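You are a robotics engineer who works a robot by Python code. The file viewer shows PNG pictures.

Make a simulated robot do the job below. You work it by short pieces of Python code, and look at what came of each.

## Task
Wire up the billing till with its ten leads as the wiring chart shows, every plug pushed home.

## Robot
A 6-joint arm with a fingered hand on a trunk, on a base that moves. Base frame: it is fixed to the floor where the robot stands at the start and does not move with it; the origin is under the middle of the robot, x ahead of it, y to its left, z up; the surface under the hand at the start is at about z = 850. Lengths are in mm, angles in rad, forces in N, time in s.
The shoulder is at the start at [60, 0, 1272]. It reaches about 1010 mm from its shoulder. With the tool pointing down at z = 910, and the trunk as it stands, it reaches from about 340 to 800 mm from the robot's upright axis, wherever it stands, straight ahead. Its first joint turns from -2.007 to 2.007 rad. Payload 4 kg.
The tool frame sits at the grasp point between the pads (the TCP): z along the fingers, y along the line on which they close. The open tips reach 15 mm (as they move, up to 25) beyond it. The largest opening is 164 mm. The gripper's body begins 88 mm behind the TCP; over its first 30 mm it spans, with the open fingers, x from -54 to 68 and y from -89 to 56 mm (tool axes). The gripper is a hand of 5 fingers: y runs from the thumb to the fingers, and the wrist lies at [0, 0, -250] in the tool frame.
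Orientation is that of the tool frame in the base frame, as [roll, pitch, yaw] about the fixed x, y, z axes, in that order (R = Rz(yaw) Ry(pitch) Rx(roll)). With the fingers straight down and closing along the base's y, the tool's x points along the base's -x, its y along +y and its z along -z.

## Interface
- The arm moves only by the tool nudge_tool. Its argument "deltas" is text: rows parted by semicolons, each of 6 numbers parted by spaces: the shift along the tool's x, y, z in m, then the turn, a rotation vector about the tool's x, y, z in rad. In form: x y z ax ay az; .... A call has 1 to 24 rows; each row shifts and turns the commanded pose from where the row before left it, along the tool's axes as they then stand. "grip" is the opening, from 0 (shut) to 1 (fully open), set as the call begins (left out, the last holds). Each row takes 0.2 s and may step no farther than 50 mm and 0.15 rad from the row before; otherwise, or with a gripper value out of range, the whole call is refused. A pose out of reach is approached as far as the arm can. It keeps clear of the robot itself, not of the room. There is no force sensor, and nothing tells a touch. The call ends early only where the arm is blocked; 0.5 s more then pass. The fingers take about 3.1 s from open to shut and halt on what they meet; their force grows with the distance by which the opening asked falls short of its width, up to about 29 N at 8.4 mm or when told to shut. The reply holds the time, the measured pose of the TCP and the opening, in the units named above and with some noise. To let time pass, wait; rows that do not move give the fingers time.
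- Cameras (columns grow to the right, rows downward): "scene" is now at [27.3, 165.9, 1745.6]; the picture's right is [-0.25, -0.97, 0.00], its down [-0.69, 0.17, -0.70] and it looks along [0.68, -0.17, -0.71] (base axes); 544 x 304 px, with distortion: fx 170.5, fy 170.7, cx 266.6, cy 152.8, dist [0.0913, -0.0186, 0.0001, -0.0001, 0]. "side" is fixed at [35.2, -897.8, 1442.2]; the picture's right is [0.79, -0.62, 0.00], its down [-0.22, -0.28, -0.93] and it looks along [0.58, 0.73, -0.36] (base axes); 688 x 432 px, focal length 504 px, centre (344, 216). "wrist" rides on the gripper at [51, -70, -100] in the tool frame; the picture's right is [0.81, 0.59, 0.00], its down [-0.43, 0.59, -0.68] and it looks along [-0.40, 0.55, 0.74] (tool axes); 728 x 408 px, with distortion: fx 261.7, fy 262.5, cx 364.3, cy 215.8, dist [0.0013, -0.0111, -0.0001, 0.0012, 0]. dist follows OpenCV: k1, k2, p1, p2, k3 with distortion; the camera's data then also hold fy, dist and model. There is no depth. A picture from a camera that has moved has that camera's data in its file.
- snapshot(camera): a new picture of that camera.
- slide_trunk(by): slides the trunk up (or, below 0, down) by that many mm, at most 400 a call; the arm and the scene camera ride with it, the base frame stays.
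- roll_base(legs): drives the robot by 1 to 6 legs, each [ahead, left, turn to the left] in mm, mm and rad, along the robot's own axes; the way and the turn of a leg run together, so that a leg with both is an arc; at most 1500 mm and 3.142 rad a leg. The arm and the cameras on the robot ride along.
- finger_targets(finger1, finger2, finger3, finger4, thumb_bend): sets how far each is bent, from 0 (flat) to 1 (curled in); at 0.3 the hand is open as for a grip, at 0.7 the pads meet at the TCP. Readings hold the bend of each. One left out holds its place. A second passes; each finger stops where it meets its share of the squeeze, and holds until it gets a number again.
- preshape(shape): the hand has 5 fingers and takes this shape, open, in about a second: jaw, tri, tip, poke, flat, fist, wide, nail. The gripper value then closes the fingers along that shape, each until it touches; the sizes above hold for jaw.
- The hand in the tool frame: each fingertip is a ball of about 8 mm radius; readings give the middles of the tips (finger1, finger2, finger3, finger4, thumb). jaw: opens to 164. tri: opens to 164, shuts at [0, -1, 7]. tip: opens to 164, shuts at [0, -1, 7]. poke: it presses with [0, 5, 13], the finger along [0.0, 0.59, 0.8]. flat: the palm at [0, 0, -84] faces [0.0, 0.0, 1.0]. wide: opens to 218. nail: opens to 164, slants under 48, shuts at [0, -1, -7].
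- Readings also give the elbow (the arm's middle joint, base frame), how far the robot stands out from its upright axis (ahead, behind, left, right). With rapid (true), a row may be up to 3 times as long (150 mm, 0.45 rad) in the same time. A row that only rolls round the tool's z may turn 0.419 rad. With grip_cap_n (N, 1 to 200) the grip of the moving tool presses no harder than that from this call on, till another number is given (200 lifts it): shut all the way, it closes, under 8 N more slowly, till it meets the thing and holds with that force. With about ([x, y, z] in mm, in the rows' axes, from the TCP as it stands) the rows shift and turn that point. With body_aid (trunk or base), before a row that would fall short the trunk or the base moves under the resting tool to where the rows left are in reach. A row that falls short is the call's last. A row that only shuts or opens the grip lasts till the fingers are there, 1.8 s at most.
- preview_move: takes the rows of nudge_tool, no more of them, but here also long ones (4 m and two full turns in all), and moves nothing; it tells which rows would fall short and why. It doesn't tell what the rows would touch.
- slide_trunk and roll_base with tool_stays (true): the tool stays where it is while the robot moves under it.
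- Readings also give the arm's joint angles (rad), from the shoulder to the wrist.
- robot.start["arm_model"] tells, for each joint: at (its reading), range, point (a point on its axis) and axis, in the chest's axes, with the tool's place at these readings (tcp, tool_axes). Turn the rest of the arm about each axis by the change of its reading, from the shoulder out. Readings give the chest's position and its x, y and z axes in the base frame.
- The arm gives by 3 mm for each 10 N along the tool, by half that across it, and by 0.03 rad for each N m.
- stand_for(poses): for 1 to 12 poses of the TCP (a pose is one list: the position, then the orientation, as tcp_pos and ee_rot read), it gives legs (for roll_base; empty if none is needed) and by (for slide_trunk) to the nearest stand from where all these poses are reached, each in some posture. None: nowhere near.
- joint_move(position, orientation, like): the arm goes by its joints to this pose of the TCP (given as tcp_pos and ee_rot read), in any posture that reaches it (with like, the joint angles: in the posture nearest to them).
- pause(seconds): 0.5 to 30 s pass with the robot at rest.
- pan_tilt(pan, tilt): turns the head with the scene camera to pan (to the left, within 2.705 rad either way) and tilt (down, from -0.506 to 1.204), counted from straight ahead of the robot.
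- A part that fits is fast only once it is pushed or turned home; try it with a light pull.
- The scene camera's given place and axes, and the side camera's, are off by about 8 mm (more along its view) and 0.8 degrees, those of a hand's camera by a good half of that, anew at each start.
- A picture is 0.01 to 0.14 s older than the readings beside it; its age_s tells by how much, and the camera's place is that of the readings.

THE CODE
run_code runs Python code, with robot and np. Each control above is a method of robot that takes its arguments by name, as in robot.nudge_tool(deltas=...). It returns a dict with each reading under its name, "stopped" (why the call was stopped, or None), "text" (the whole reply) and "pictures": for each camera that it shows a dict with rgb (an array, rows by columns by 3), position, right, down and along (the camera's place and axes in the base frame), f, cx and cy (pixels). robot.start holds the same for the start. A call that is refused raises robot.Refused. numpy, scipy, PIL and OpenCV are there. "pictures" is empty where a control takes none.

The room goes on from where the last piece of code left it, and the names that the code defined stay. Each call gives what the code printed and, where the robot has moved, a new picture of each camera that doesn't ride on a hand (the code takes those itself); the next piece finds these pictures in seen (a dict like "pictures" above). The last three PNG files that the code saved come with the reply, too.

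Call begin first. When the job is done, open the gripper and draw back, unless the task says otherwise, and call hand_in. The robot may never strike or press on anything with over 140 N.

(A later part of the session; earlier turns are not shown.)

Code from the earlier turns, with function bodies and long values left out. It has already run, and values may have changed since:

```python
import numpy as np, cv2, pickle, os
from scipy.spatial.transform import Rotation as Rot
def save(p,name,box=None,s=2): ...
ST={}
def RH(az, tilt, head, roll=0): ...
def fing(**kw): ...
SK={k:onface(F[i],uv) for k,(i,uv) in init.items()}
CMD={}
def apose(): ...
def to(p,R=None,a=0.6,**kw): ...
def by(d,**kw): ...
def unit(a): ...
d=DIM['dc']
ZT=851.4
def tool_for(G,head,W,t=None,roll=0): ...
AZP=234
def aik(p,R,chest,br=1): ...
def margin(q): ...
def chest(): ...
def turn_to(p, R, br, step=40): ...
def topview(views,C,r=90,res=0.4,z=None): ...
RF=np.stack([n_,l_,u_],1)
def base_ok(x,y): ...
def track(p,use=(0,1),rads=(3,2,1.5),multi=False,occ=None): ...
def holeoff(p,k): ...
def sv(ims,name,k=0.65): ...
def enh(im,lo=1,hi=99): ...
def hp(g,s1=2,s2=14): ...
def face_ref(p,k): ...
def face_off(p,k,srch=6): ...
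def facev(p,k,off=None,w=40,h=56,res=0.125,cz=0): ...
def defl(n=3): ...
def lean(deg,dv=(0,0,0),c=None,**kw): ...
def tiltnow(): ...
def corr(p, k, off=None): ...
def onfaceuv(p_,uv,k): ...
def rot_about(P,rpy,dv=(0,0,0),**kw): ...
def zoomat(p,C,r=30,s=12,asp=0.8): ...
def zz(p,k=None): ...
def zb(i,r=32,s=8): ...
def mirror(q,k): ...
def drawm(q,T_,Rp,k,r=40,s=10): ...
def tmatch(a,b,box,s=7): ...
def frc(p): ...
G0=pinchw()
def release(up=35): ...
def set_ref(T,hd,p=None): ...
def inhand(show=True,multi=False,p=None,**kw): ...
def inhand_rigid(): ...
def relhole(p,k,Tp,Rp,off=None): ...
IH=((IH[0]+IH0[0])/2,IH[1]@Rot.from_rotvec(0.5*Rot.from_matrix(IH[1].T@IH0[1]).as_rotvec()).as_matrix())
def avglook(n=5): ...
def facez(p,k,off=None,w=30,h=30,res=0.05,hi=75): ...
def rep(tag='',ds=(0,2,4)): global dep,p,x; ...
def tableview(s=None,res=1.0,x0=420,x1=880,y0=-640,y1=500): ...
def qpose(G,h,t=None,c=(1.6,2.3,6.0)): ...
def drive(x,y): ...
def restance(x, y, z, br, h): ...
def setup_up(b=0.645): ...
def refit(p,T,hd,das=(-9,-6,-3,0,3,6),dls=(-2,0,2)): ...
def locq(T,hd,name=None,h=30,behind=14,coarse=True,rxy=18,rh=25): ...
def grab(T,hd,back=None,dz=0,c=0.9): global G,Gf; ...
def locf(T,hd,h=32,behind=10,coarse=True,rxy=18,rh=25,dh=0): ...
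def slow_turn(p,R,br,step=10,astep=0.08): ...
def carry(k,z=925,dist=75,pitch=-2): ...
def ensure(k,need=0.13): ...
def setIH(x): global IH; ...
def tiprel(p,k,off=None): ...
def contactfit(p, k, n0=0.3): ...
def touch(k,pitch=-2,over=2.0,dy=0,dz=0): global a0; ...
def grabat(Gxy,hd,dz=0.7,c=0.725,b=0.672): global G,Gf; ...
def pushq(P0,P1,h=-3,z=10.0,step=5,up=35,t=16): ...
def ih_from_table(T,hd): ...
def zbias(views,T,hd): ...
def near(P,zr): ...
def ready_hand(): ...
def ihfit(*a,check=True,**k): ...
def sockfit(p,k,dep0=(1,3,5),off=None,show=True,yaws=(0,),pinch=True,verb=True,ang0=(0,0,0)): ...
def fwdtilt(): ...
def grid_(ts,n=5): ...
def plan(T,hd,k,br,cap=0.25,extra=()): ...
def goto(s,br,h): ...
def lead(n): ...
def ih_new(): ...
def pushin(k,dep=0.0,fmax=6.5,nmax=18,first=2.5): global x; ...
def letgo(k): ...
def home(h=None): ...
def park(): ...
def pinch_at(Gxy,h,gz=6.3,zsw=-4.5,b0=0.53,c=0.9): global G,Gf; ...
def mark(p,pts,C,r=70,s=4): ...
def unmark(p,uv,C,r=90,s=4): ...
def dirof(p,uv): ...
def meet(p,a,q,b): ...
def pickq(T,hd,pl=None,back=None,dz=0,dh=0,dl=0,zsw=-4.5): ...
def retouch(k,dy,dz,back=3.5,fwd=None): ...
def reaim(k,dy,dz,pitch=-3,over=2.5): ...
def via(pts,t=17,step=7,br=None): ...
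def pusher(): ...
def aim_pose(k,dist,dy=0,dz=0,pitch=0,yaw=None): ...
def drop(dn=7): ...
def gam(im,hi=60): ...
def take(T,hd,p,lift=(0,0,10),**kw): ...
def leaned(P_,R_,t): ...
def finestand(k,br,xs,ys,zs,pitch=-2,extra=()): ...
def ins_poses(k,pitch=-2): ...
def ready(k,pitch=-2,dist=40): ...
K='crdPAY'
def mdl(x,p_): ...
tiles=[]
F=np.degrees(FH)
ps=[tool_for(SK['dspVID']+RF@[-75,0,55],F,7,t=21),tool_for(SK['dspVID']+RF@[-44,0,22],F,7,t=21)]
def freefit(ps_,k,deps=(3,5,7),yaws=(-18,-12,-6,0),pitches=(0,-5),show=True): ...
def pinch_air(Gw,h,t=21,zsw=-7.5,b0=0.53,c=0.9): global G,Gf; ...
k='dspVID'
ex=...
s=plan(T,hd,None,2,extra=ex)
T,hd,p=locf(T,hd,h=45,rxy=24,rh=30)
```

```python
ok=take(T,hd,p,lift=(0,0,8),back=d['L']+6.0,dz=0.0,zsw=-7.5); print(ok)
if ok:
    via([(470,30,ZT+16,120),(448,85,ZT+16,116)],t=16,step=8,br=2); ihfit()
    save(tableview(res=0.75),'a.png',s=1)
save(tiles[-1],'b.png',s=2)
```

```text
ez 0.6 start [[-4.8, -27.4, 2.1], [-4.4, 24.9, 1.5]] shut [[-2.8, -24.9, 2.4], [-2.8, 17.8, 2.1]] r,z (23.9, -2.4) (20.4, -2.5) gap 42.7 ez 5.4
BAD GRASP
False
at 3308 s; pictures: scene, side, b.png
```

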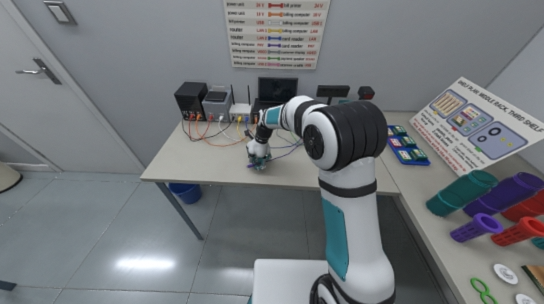

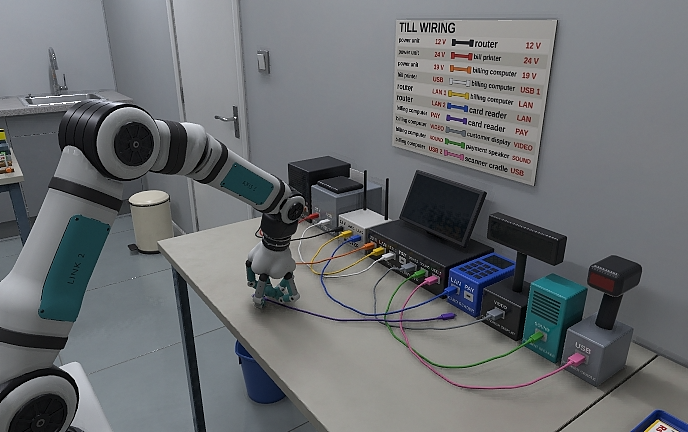

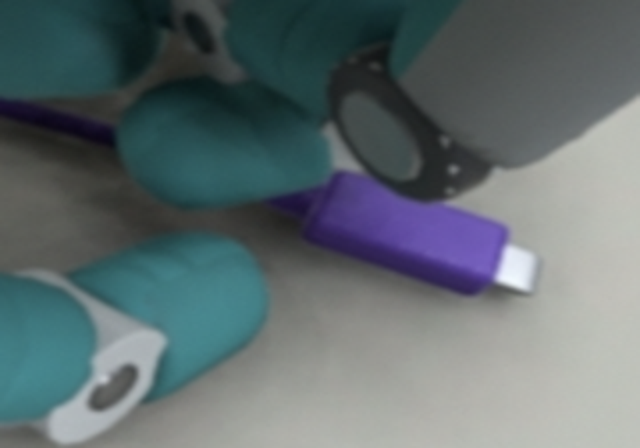

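```python
fing(finger1=0.5,finger3=0.5); by([0,0,40],step=8,a=0.5); ready_hand()
T,hd,p=locf(T,hd,h=45,coarse=False)
ok=take(T,hd,p,lift=(0,0,8),back=d['L']+6.0,dz=1.0,zsw=-7.5); print(ok)
if ok:
    via([(470,30,ZT+16,120),(448,85,ZT+16,116)],t=16,step=8,br=2); ihfit()
    save(tableview(res=0.75),'a.png',s=1)
save(tiles[-1],'b.png',s=2)
```

```text
f4 (-13.9, 0.7, -18.4) [0.75, 0.76, 0.75, 0.86, 1.0]
fit [498.5  24.9 854.9] 112.3 111 0.27
 ez -0.9 start [[-6.5, -25.6, 1.2], [-6.0, 25.5, 0.3]] shut [[-0.3, -9.0, 0.7], [-0.4, 5.6, 0.6]] r,z (9.3, -5.7) (6.3, -5.6) gap 14.6 ez -0.1
ih [34.1  0.1 -3.2] [-5.8 -0.7 -2. ] n 116 0.2 sc 68 tip [-19.3 -30.3   9.4] gap 16.8
True
via ok, gap 16.8
ih [34.1 -0.1 -3.2] [-6.  -0.5 -1.4] n 96 0.2 sc 55 tip [-19.4 -30.1   9.5] gap 16.8
at 3332 s; pictures: scene, side, a.png, b.png
```

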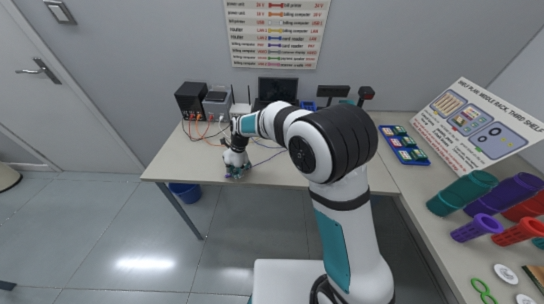

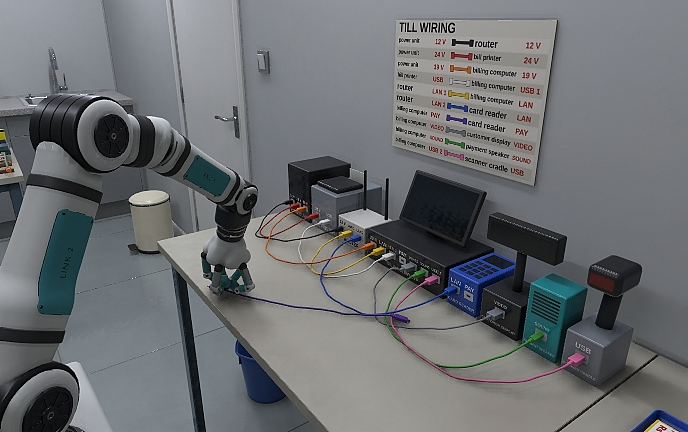

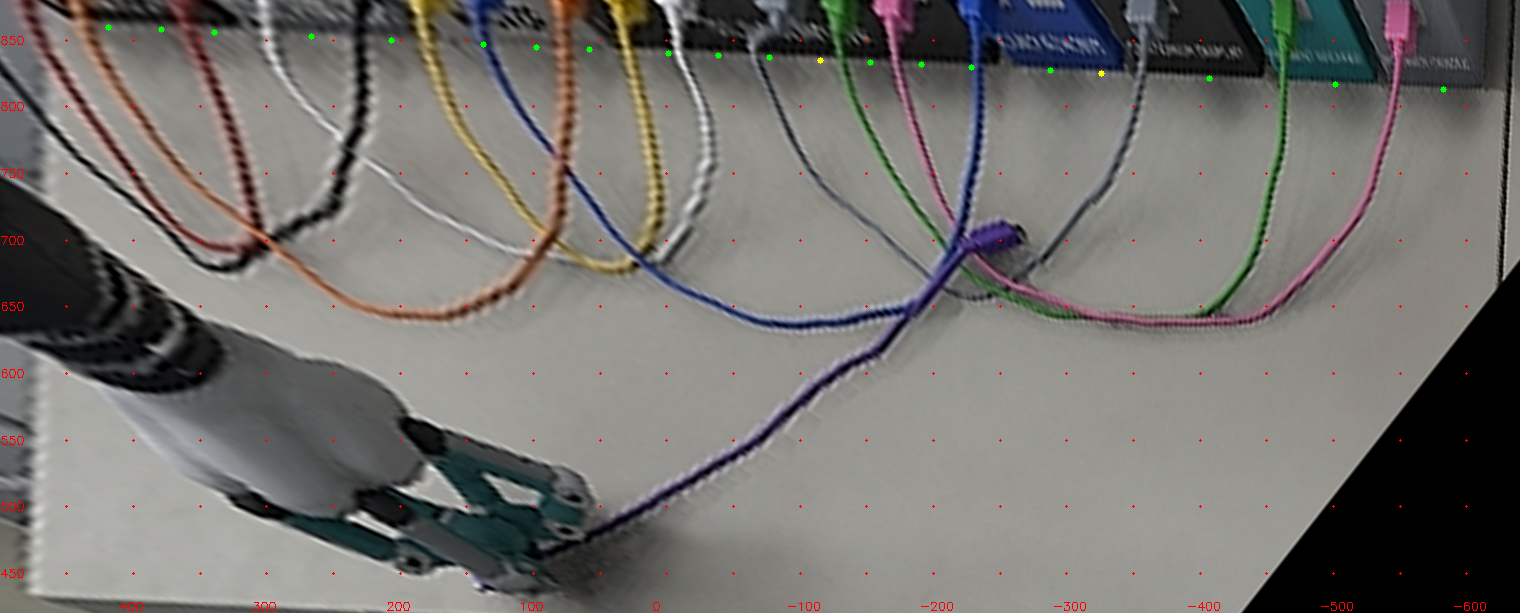

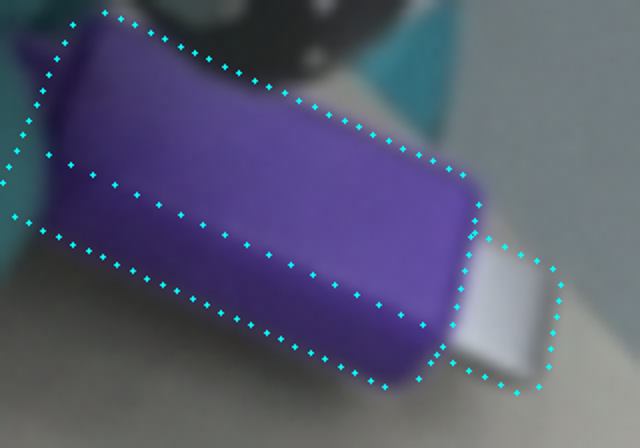

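```python
ims=[robot.snapshot(camera='side')['pictures']['side']['rgb'].astype(float) for _ in range(4)]
im=np.mean(ims,0).astype(np.uint8)
save(enh(cv2.resize(im[270:360,340:470],None,fx=10,fy=10,interpolation=cv2.INTER_CUBIC)),'a.png',s=1)
```

```text
at 3332 s; pictures: a.png
```

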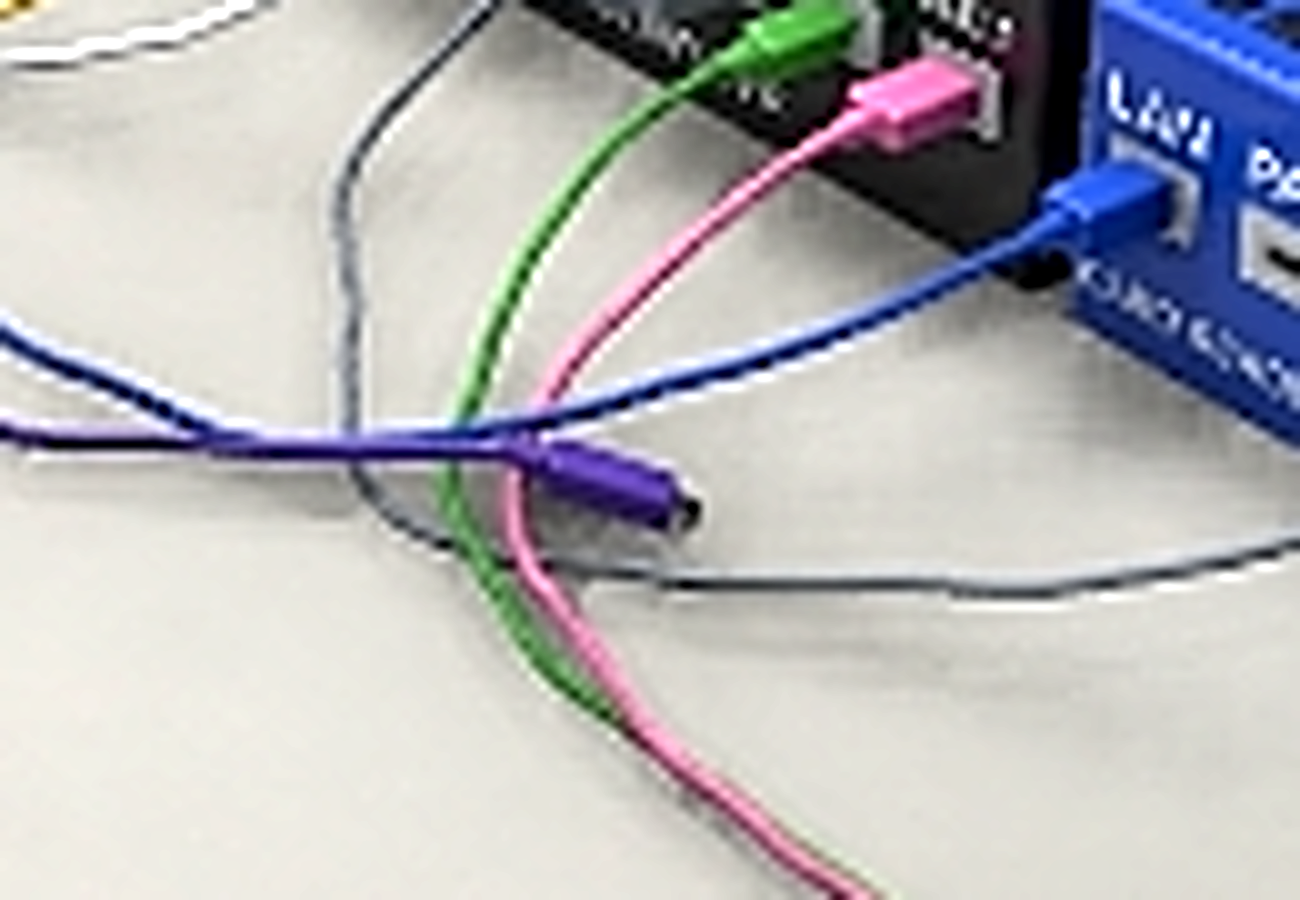

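```python
def cz_(): 
    im=robot.snapshot(camera='side')['pictures']['side']['rgb']; return enh(cv2.resize(im[270:360,310:470],None,fx=4.5,fy=4.5,interpolation=cv2.INTER_CUBIC))
fr=[]
for y_ in (112,139):
    via([(445,y_,ZT+20,114)],t=16,step=6,br=2); fr.append(cz_())
ihfit(show=False)
save(np.hstack(fr),'a.png',s=1)
```

```text
via ok, gap 16.2
via ok, gap 16.2
ih [33.7 -0.2 -3.4] [-5.8 -2.  -2. ] n 87 0.15 sc 57 tip [-19.  -30.4   8.6] gap 16.2
at 3335 s; pictures: scene, side, a.png
```

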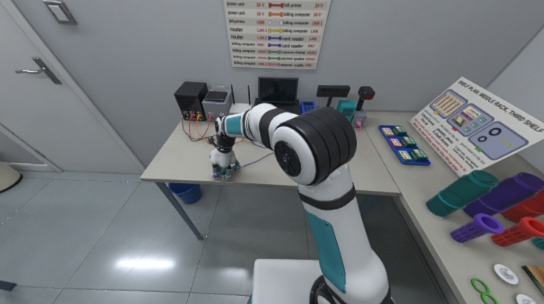

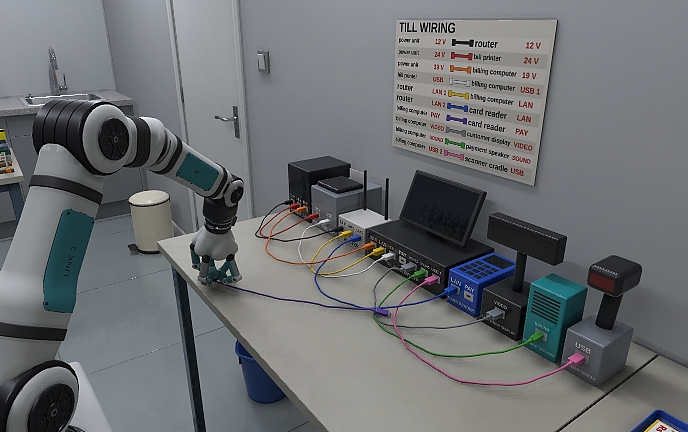

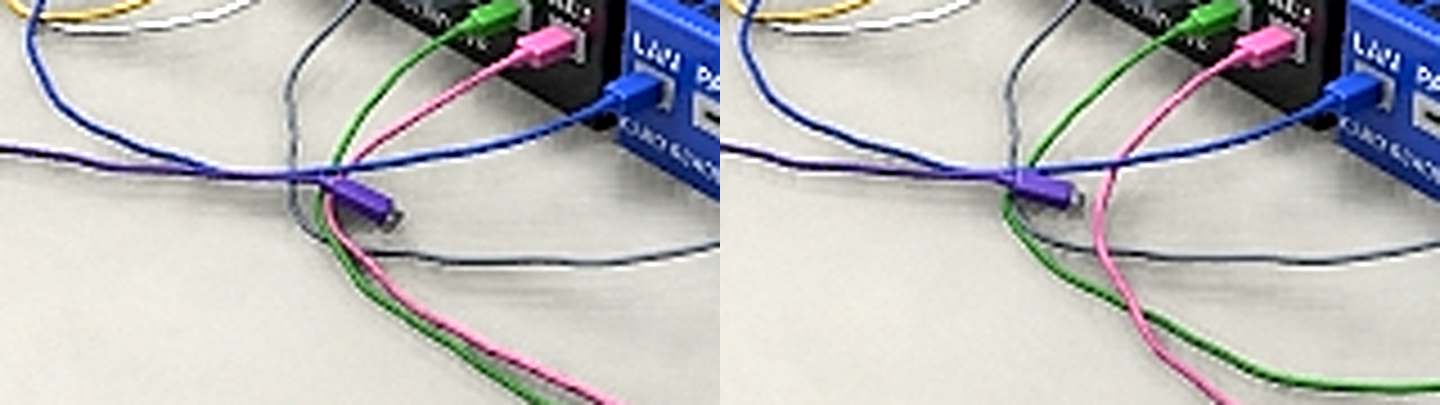

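```python
fr=[]
for y_ in (159,179):
    via([(445,y_,ZT+20,114)],t=16,step=6,br=2); fr.append(cz_())
ihfit(show=False)
save(np.hstack(fr),'a.png',s=1)
```

```text
via ok, gap 16.2
via ok, gap 16.2
ih [33.7 -0.1 -3.4] [-6.6 -2.2 -2.4] n 87 0.16 sc 61 tip [-18.8 -30.5   8.5] gap 16.2
at 3338 s; pictures: scene, side, a.png
```

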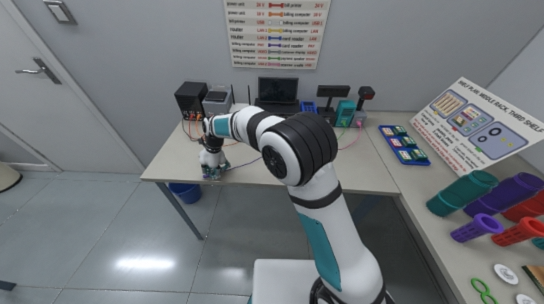

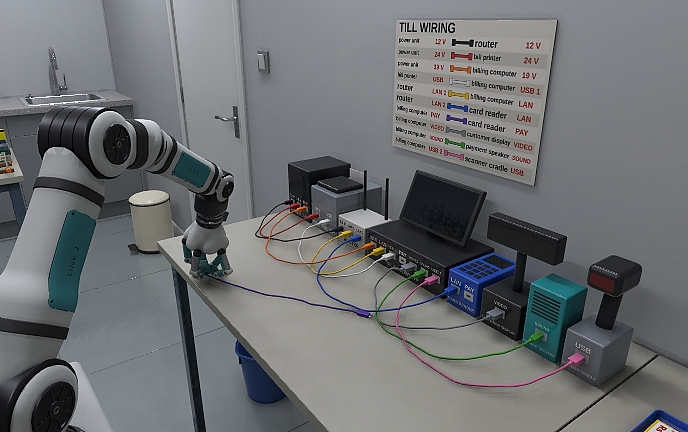

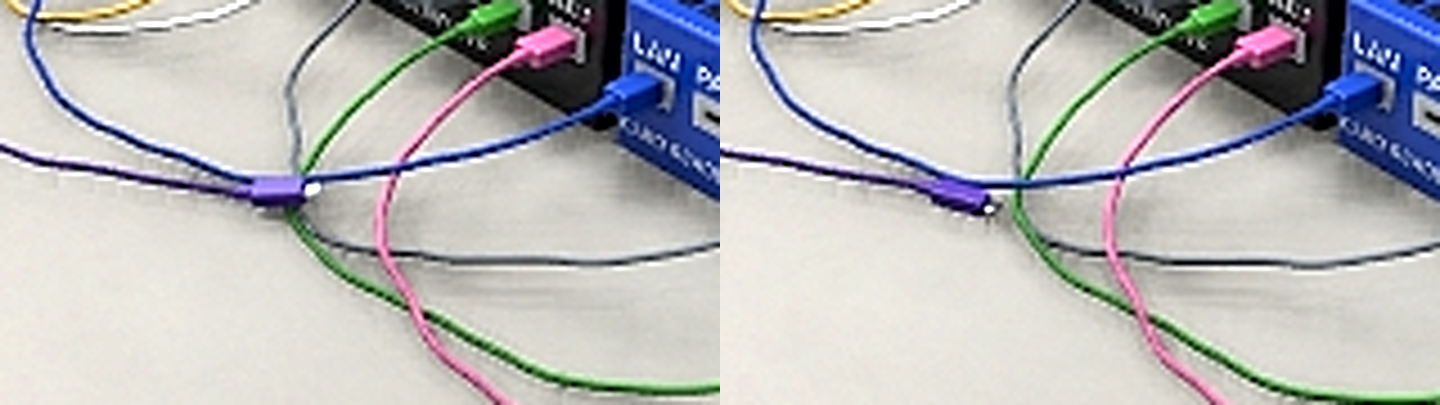

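```python
via([(447,250,ZT+16,112),(452,335,ZT+16,108)],t=16,step=9,br=2); ihfit(show=False)
save(tableview(res=0.75),'a.png',s=1)
```

```text
via ok, gap 16.2
ih [33.7 -0.2 -3.4] [-7.4 -1.6 -2.2] n 91 0.17 sc 55 tip [-18.8 -30.4   8.8] gap 16.2
at 3342 s; pictures: scene, side, a.png
```

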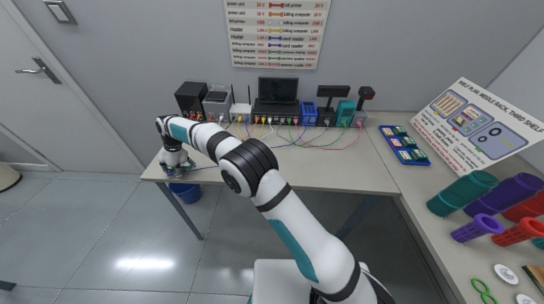

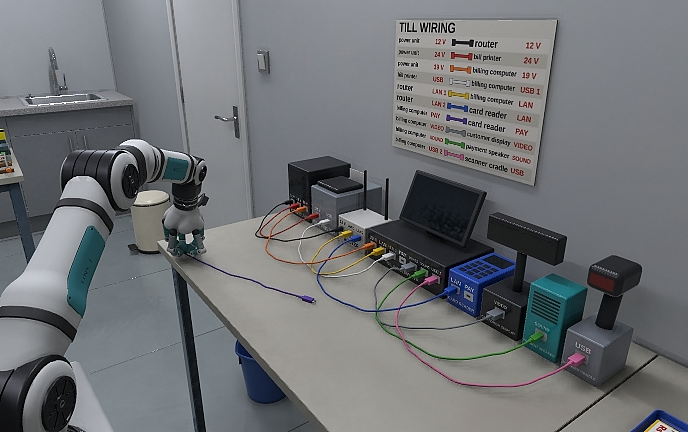

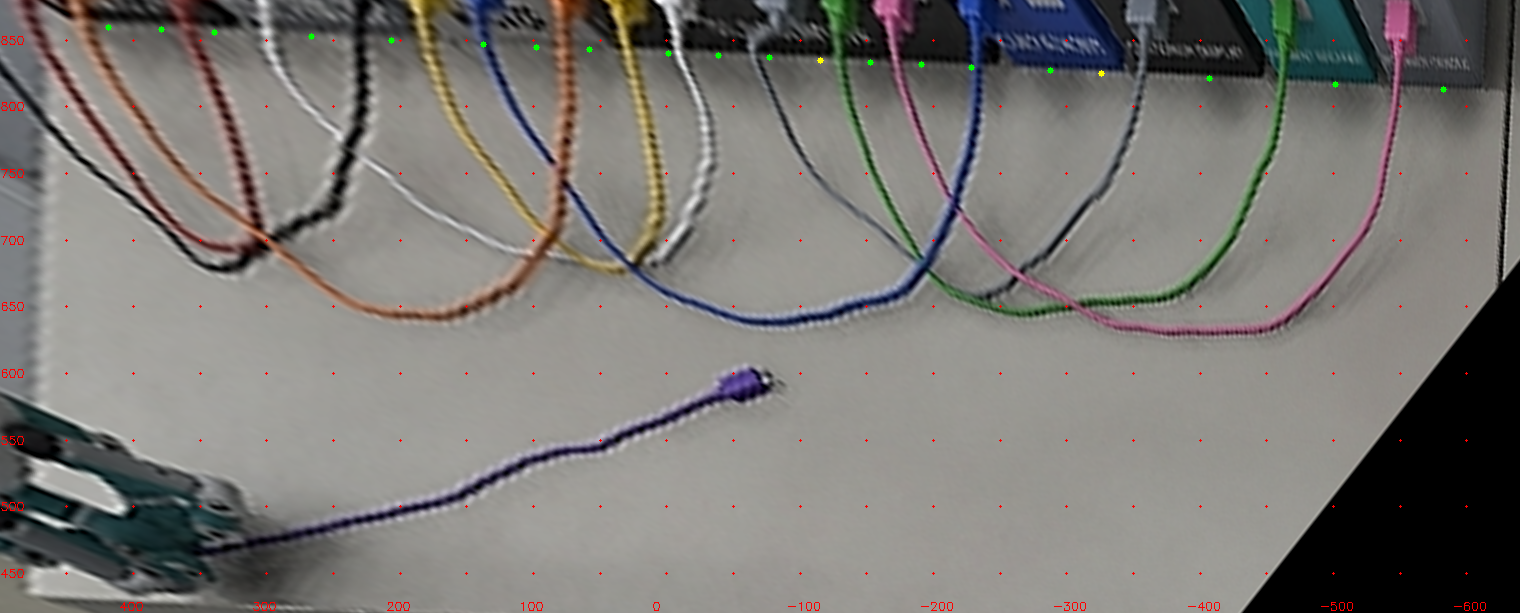

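```python
via([(462,380,ZT+14,103)],t=16,step=8,br=2); drop(6)
save(tableview(res=0.75),'a.png',s=1)
```

```text
via ok, gap 16.2
f4 (-14.9, -0.3, -19.1) [0.75, 0.76, 0.75, 0.86, 1.0]
at 3357 s; pictures: scene, side, a.png
```

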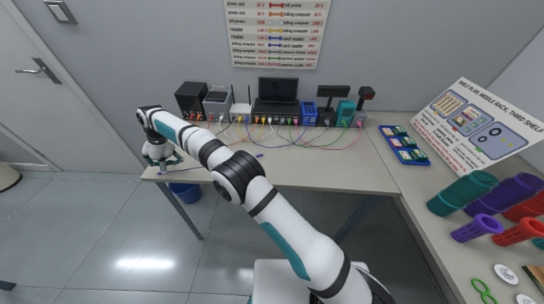

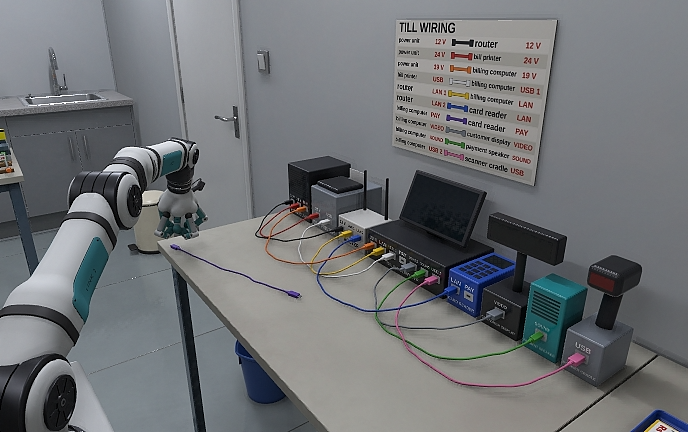

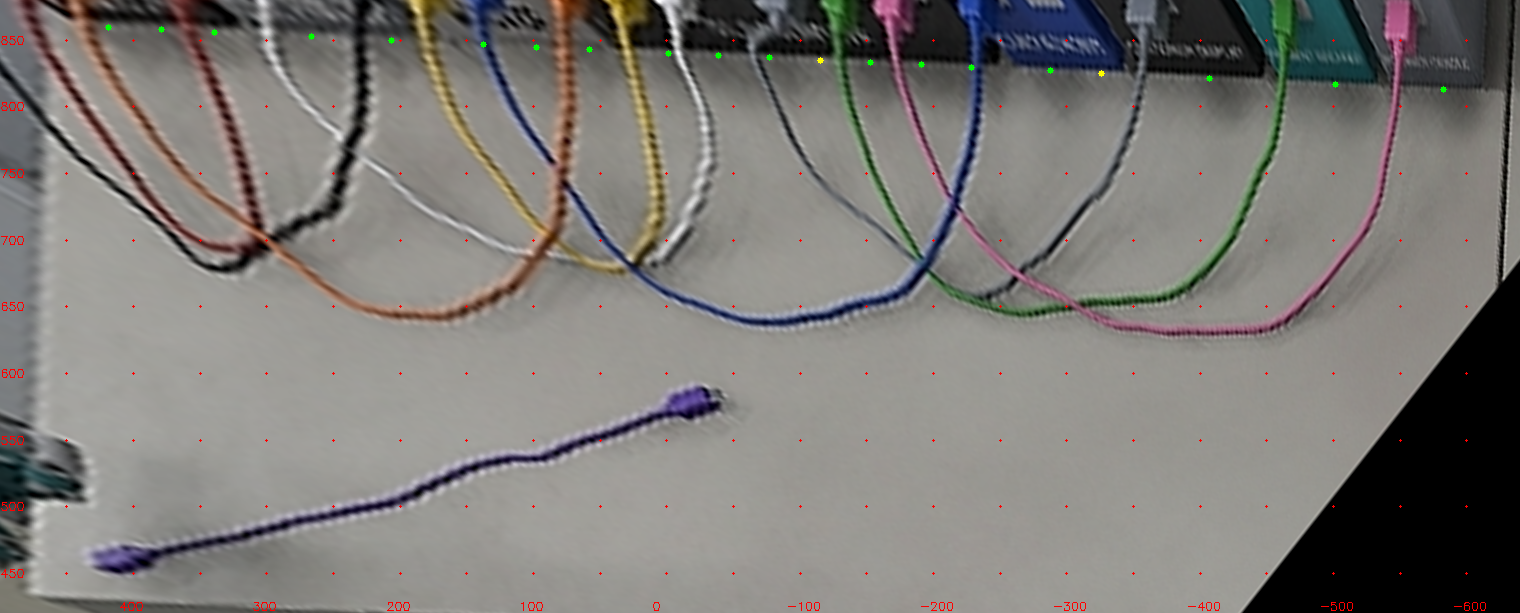

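```python
park()
T=np.array([572,-38,0.]); hd=-75; K='crdPAY'
G0=np.r_[T[:2],ZT+8]-33*unit(hd)
ps=[tool_for(G0,hd,7),tool_for(G0+[0,0,60]-12*unit(hd),hd,7),tool_for(np.array([615,-370,ZT+12]),0,7),tool_for(np.array([600,-370,ZT+60]),0,7)]
ps+=[tool_for(SK[K]+RF@[-110,0,25],F,7,t=19),tool_for(SK[K]+RF@[-45,0,1],F,7,t=19),tool_for(SK[K]+RF@[-25,0,1],F,7,t=25),tool_for(SK[K]+RF@[-45,0,1],F+6,7,t=19),tool_for(SK[K]+RF@[-45,0,1],F-6,7,t=19)]
def allst(ps,br,xs,ys,zs):
    out=[]
    for x_ in xs:
        for y_ in ys:
            if not base_ok(x_,y_): continue
            for z_ in zs:
                m=[margin(aik(P_,R_,np.array([x_+2.5,y_+1.5,z_]),br)) for P_,R_ in ps]; out.append((round(float(min(m)),2),x_,y_,z_,np.round(m,2).tolist()))
    return sorted(out)[::-1]
for o in allst(ps,1,range(-100,121,20),(-250,-225,-200,-175),(1000,1065,1130,1200,1270))[:6]: print(o)
print(ST['robot x, y, heading'],chest())
```

```text
MOVE ENDED EARLY ['out of reach, approached as far as the arm can: row 4 (row 4: joint 5 at its end (1 is at the shoulder); short by 11.0 mm and 0.017 rad)'] [-0.887, 0.993, 0.0, 0.559, 0.22, 1.407, 2.841]
Traceback (most recent call last):
  File "code340", line 1, in <module>
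    park()
    ~~~~^^
  File "code172", line 7, in park
    if P[2]<980: to([min(P[0],740),P[1],990],CMD['R'],step=20,a=0.7)
                 ~~^^^^^^^^^^^^^^^^^^^^^^^^^^^^^^^^^^^^^^^^^^^^^^^^^
Short
at 3359 s; pictures: scene, side
```

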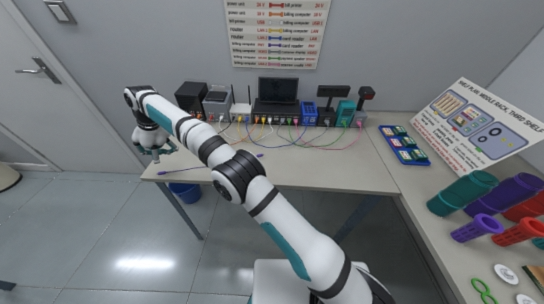

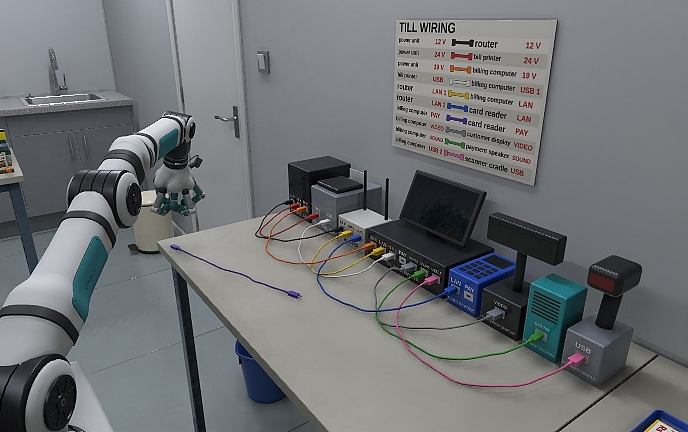

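```python
print(CMD['p'],ST['tcp_pos'],ST['joint angles'])
a_,Ra=apose(); CMD['p']=a_.copy(); CMD['R']=Ra.copy()
to(np.array([470,200,985.]),RH(AZP,14,95),step=15,a=0.7)
park()
T=np.array([572,-38,0.]); hd=-75; K='crdPAY'
G0=np.r_[T[:2],ZT+8]-33*unit(hd)
ps=[tool_for(G0,hd,7),tool_for(G0+[0,0,60]-12*unit(hd),hd,7),tool_for(np.array([615,-370,ZT+12]),0,7),tool_for(np.array([600,-370,ZT+60]),0,7)]
ps+=[tool_for(SK[K]+RF@[-110,0,25],F,7,t=19),tool_for(SK[K]+RF@[-45,0,1],F,7,t=19),tool_for(SK[K]+RF@[-25,0,1],F,7,t=25),tool_for(SK[K]+RF@[-45,0,1],F+6,7,t=19),tool_for(SK[K]+RF@[-45,0,1],F-6,7,t=19)]
def allst(ps,br,xs,ys,zs):
    out=[]
    for x_ in xs:
        for y_ in ys:
            if not base_ok(x_,y_): continue
            for z_ in zs:
                m=[margin(aik(P_,R_,np.array([x_+2.5,y_+1.5,z_]),br)) for P_,R_ in ps]; out.append((round(float(min(m)),2),x_,y_,z_,np.round(m,2).tolist()))
    return sorted(out)[::-1]
for o in allst(ps,1,range(-100,121,20),(-250,-225,-200,-175),(1000,1065,1130,1200,1270))[:6]: print(o)
print(ST['robot x, y, heading'],chest())
```

```text
[458.978 383.265 961.637] [458.5, 382.3, 961.2] [-0.887, 0.993, 0.0, 0.559, 0.22, 1.407, 2.841]
f4 (-13.5, 1.0, -19.2) [0.75, 0.76, 0.76, 0.86, 1.0]
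(0.19, -60, -250, 1065, [0.34, 0.23, 0.19, 0.19, 0.41, 0.24, 0.26, 0.24, 0.24])
(0.17, 0, -250, 1000, [0.3, 0.18, 0.17, 0.17, 0.4, 0.41, 0.4, 0.27, 0.42])
(0.17, -40, -250, 1065, [0.37, 0.26, 0.17, 0.18, 0.4, 0.32, 0.34, 0.27, 0.32])
(0.16, -20, -250, 1000, [0.28, 0.16, 0.18, 0.19, 0.4, 0.36, 0.38, 0.27, 0.36])
(0.16, -60, -250, 1130, [0.44, 0.34, 0.16, 0.17, 0.4, 0.26, 0.27, 0.25, 0.26])
(0.16, -80, -250, 1130, [0.41, 0.31, 0.18, 0.19, 0.41, 0.16, 0.18, 0.16, 0.16])
[-42.7, -253.4, 0.003] [ -42.3 -248.4  998.2]
at 3376 s; pictures: scene, side
```

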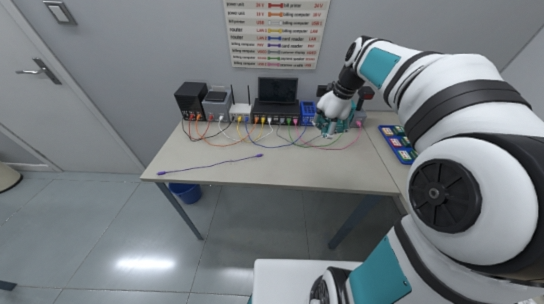

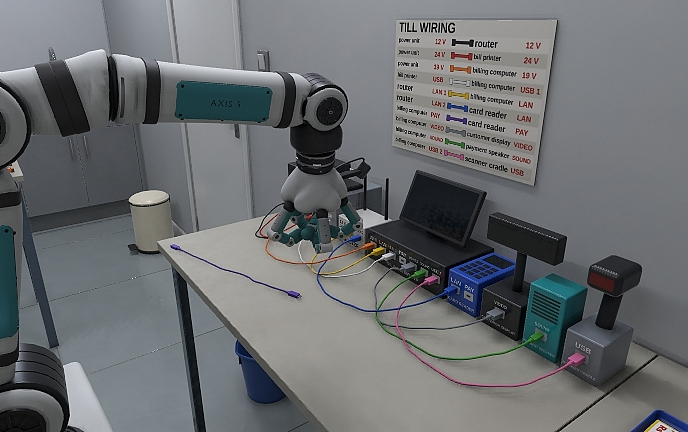

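```python
goto((0.17,-42.7,-253.4,1065),1,-60)
turn_to(*tool_for(np.array([580,-350,ZT+110]),-5,7),1); to(*tool_for(np.array([585,-355,ZT+60]),-5,7),step=12,a=0.7)
p=avglook(2); save(p['rgb'],'a.png',s=1.5)
```

```text
chest [ -41.7 -248.2 1064.4] []
[497.4, -252.4, 1060.6] [-0.103, 0.065, 0.0, 1.88, -0.251, 1.11, -1.257]
at 3389 s; pictures: scene, side, a.png
```

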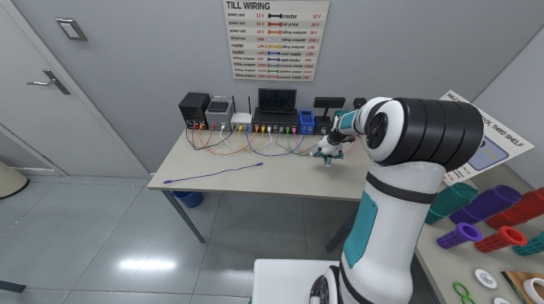

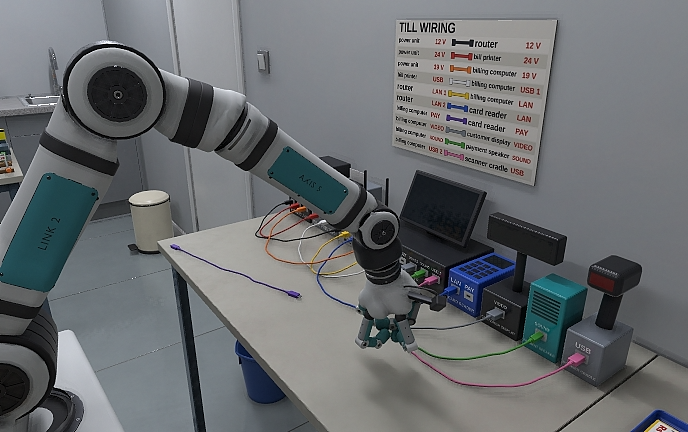

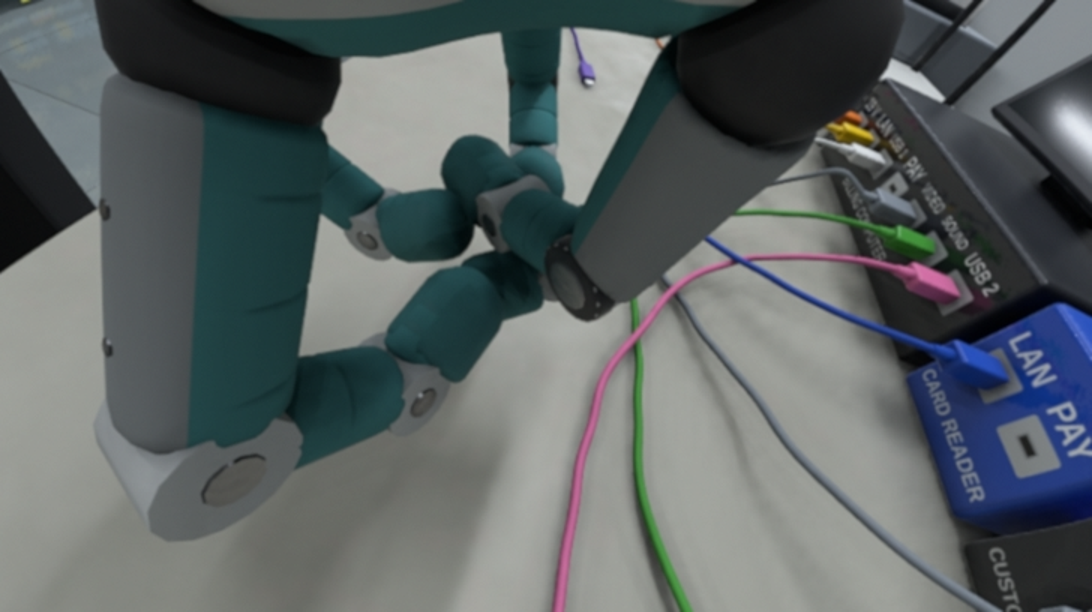

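```python
p1=p; to(*tool_for(np.array([560,-335,ZT+40]),-5,7),step=12,a=0.7); p2=avglook(2)
to(*tool_for(np.array([585,-400,ZT+45]),-5,7),step=12,a=0.7); p3=avglook(2)
save(topview([p1,p2,p3],(640,-385),r=80,res=0.3,z=ZT+2),'a.png',s=1)
```

```text
at 3392 s; pictures: scene, side, a.png
```

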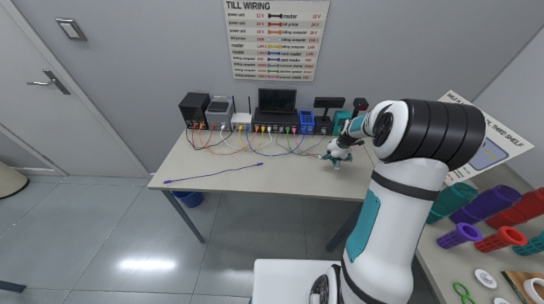

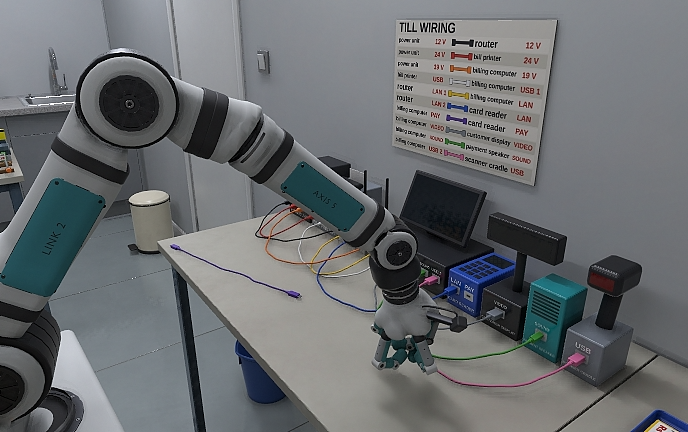

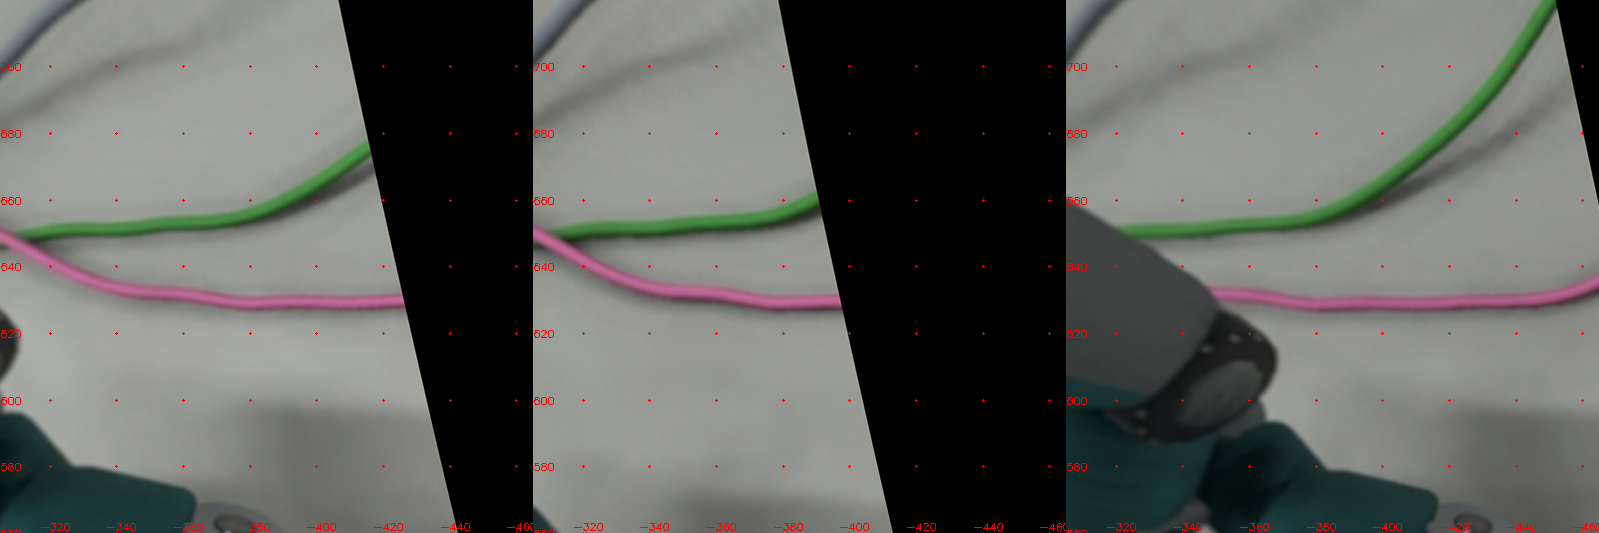

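```python
tiles.clear(); lead('purple')
T,hd,p=locf(np.array([572,-38,0.]),-75,h=45,rxy=24,rh=30)
save(tiles[-1],'b.png',s=2); save(p['rgb'],'a.png',s=1.5)
```

```text
sil 0.89 [576.9 -37.9 855. ] -73
fit [578.  -40.2 854.9] -71.8 110 0.18
at 3398 s; pictures: scene, side, b.png, a.png
```

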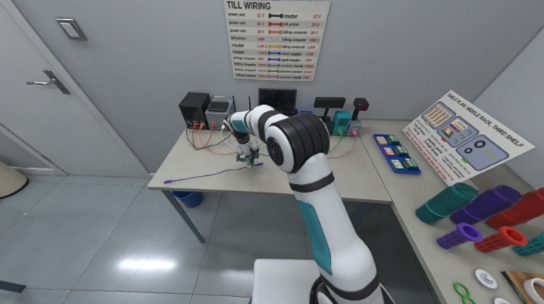

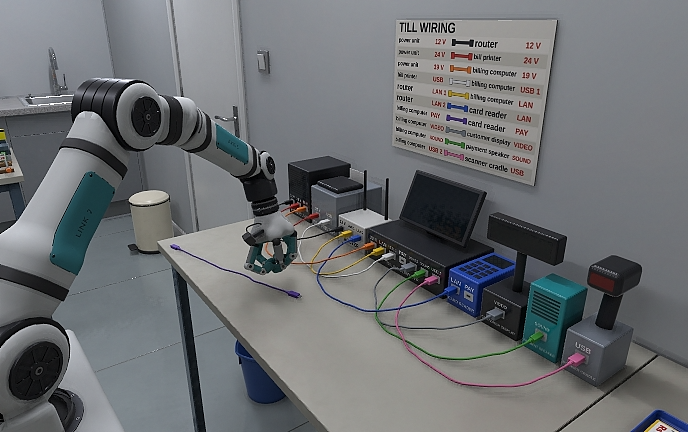

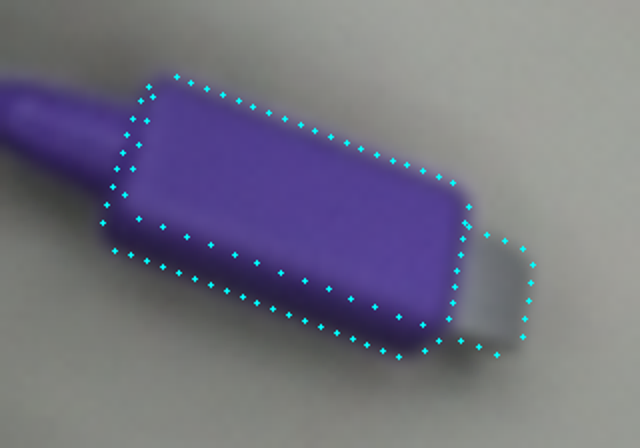

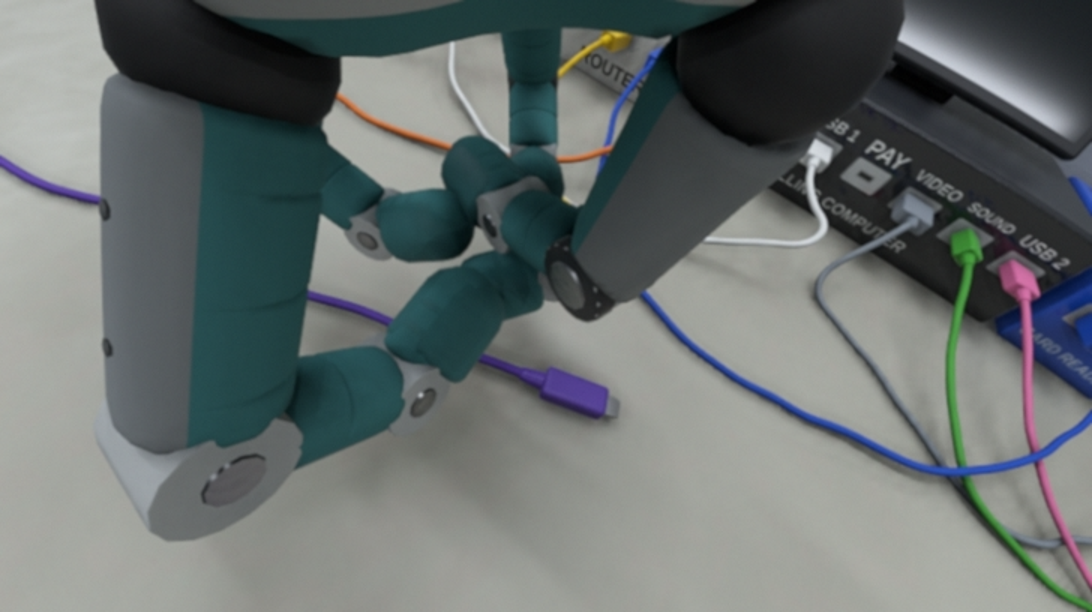

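```python
ok=take(T,hd,p,lift=(0,0,8),back=d['L']+6.0,dz=0.9,zsw=-7.5); print(ok)
if ok:
    via([(550,-100,ZT+16,-90),(505,-250,ZT+16,-95),(495,-350,ZT+16,-70),(530,-375,ZT+16,-30),(580,-355,ZT+20,-3)],t=16,step=10,br=1); ihfit()
    save(tableview(res=0.75),'a.png',s=1)
save(tiles[-1],'b.png',s=2)
```

```text
ez -0.6 start [[-6.7, -23.4, 1.6], [-6.2, 26.1, -1.0]] shut [[-0.1, -8.9, -0.2], [-1.1, 7.4, 1.8]] r,z (9.2, -4.6) (7.6, -6.7) gap 16.5 ez -0.2
ih [35.2 -0.2 -3.3] [-3.   0.8  2.7] n 117 0.22 sc 55 tip [-22.  -28.7   9.6] gap 16.1
True
via ok, gap 16.1
ih [34.4 -0.1 -3.5] [-9.6 -3.3 -0.9] n 110 0.24 sc 55 tip [-19.7 -30.5   6.8] gap 16.1
at 3416 s; pictures: scene, side, a.png, b.png
```

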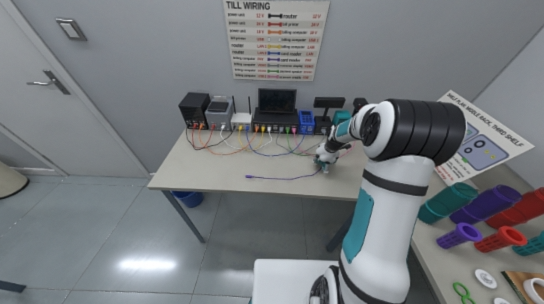

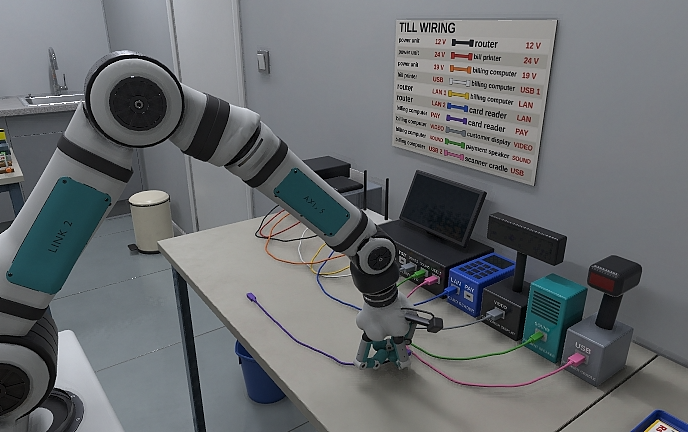

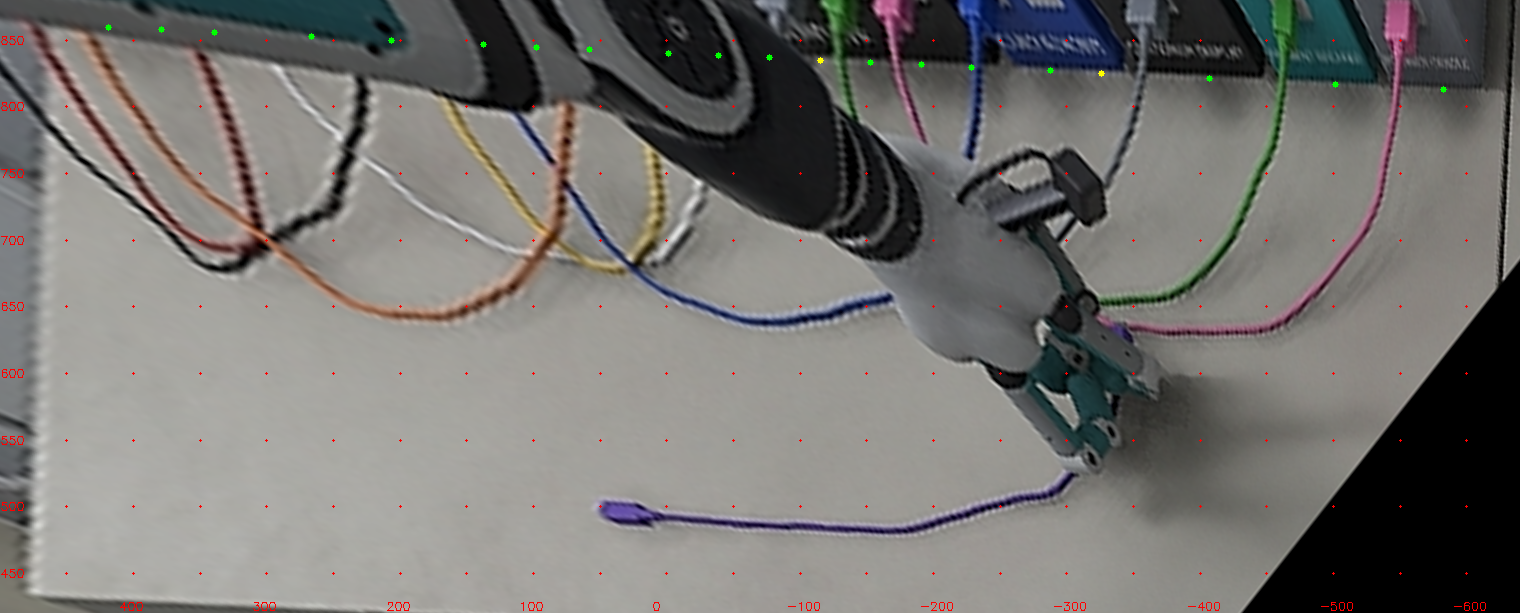

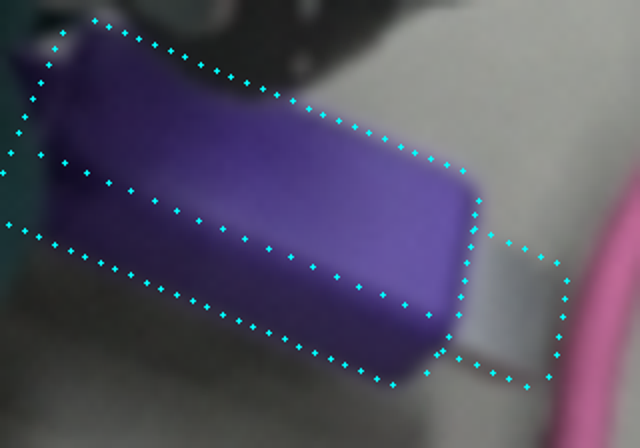

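```python
def lay_pose(Tf,h,z):
    # plug front at Tf, level, heading h; the roll of the plug in the hand is left as it is
    Rw=CMD['R']@IH[1]; e=Rot.from_matrix(Rw).as_euler('xyz'); R=Rot.from_euler('xyz',[e[0],0,np.radians(h)]).as_matrix()@IH[1].T
    return np.r_[Tf[0],Tf[1],z]+d['nl']*unit(h)-R@IH[0],R
print(np.degrees(Rot.from_matrix(CMD['R']@IH[1]).as_euler('xyz')).round(1))
to(*lay_pose((656,-349),0,ZT+16),step=8,a=0.5); p,Tp,Rp=ihfit(); print(Tp.round(1),np.degrees(Rot.from_matrix(Rp).as_euler('xyz')).round(1))
P_,R_=lay_pose((656,-349),0,ZT+7.9); to(P_,R_,step=3,a=0); e=apose()[0]-P_; print(e.round(1))
if np.abs(e).max()>0.8: by(-e*0.8,a=0)
p,Tp,Rp=ihfit(); print(Tp.round(1)-[0,0,ZT],np.degrees(Rot.from_matrix(Rp).as_euler('xyz')).round(1))
save(np.hstack([tiles[-1],zoomat(p,Tp-10*Rp[:,0],40,7)]),'b.png',s=1.5)
```

```text
[-9.6 -3.2 -3.7]
ih [35.2 -0.2 -3.2] [-5.3  2.5  1.9] n 109 0.28 sc 43 tip [-21.3 -28.7  10.7] gap 16.1
[ 654.5 -346.9  863.6] [-5.1  5.8  2.9]
[-0.2  0.1  0.5]
ih [34.8 -0.  -2.8] [-6.7 -0.7  1. ] n 111 0.28 sc 45 tip [-21.1 -29.5   8. ] gap 16.1
[ 655.5 -349.5   10.7] [-6.7 -3.2 -1.1]
Traceback (most recent call last):
  File "code346", line 10, in <module>
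    save(np.hstack([tiles[-1],zoomat(p,Tp-10*Rp[:,0],40,7)]),'b.png',s=1.5)
         ~~~~~~~~~^^^^^^^^^^^^^^^^^^^^^^^^^^^^^^^^^^^^^^^^^^
ValueError: all the input array dimensions except for the concatenation axis must match exactly, but along dimension 0, the array at index 0 has size 224 and the array at index 1 has size 448
at 3419 s; pictures: scene, side
```

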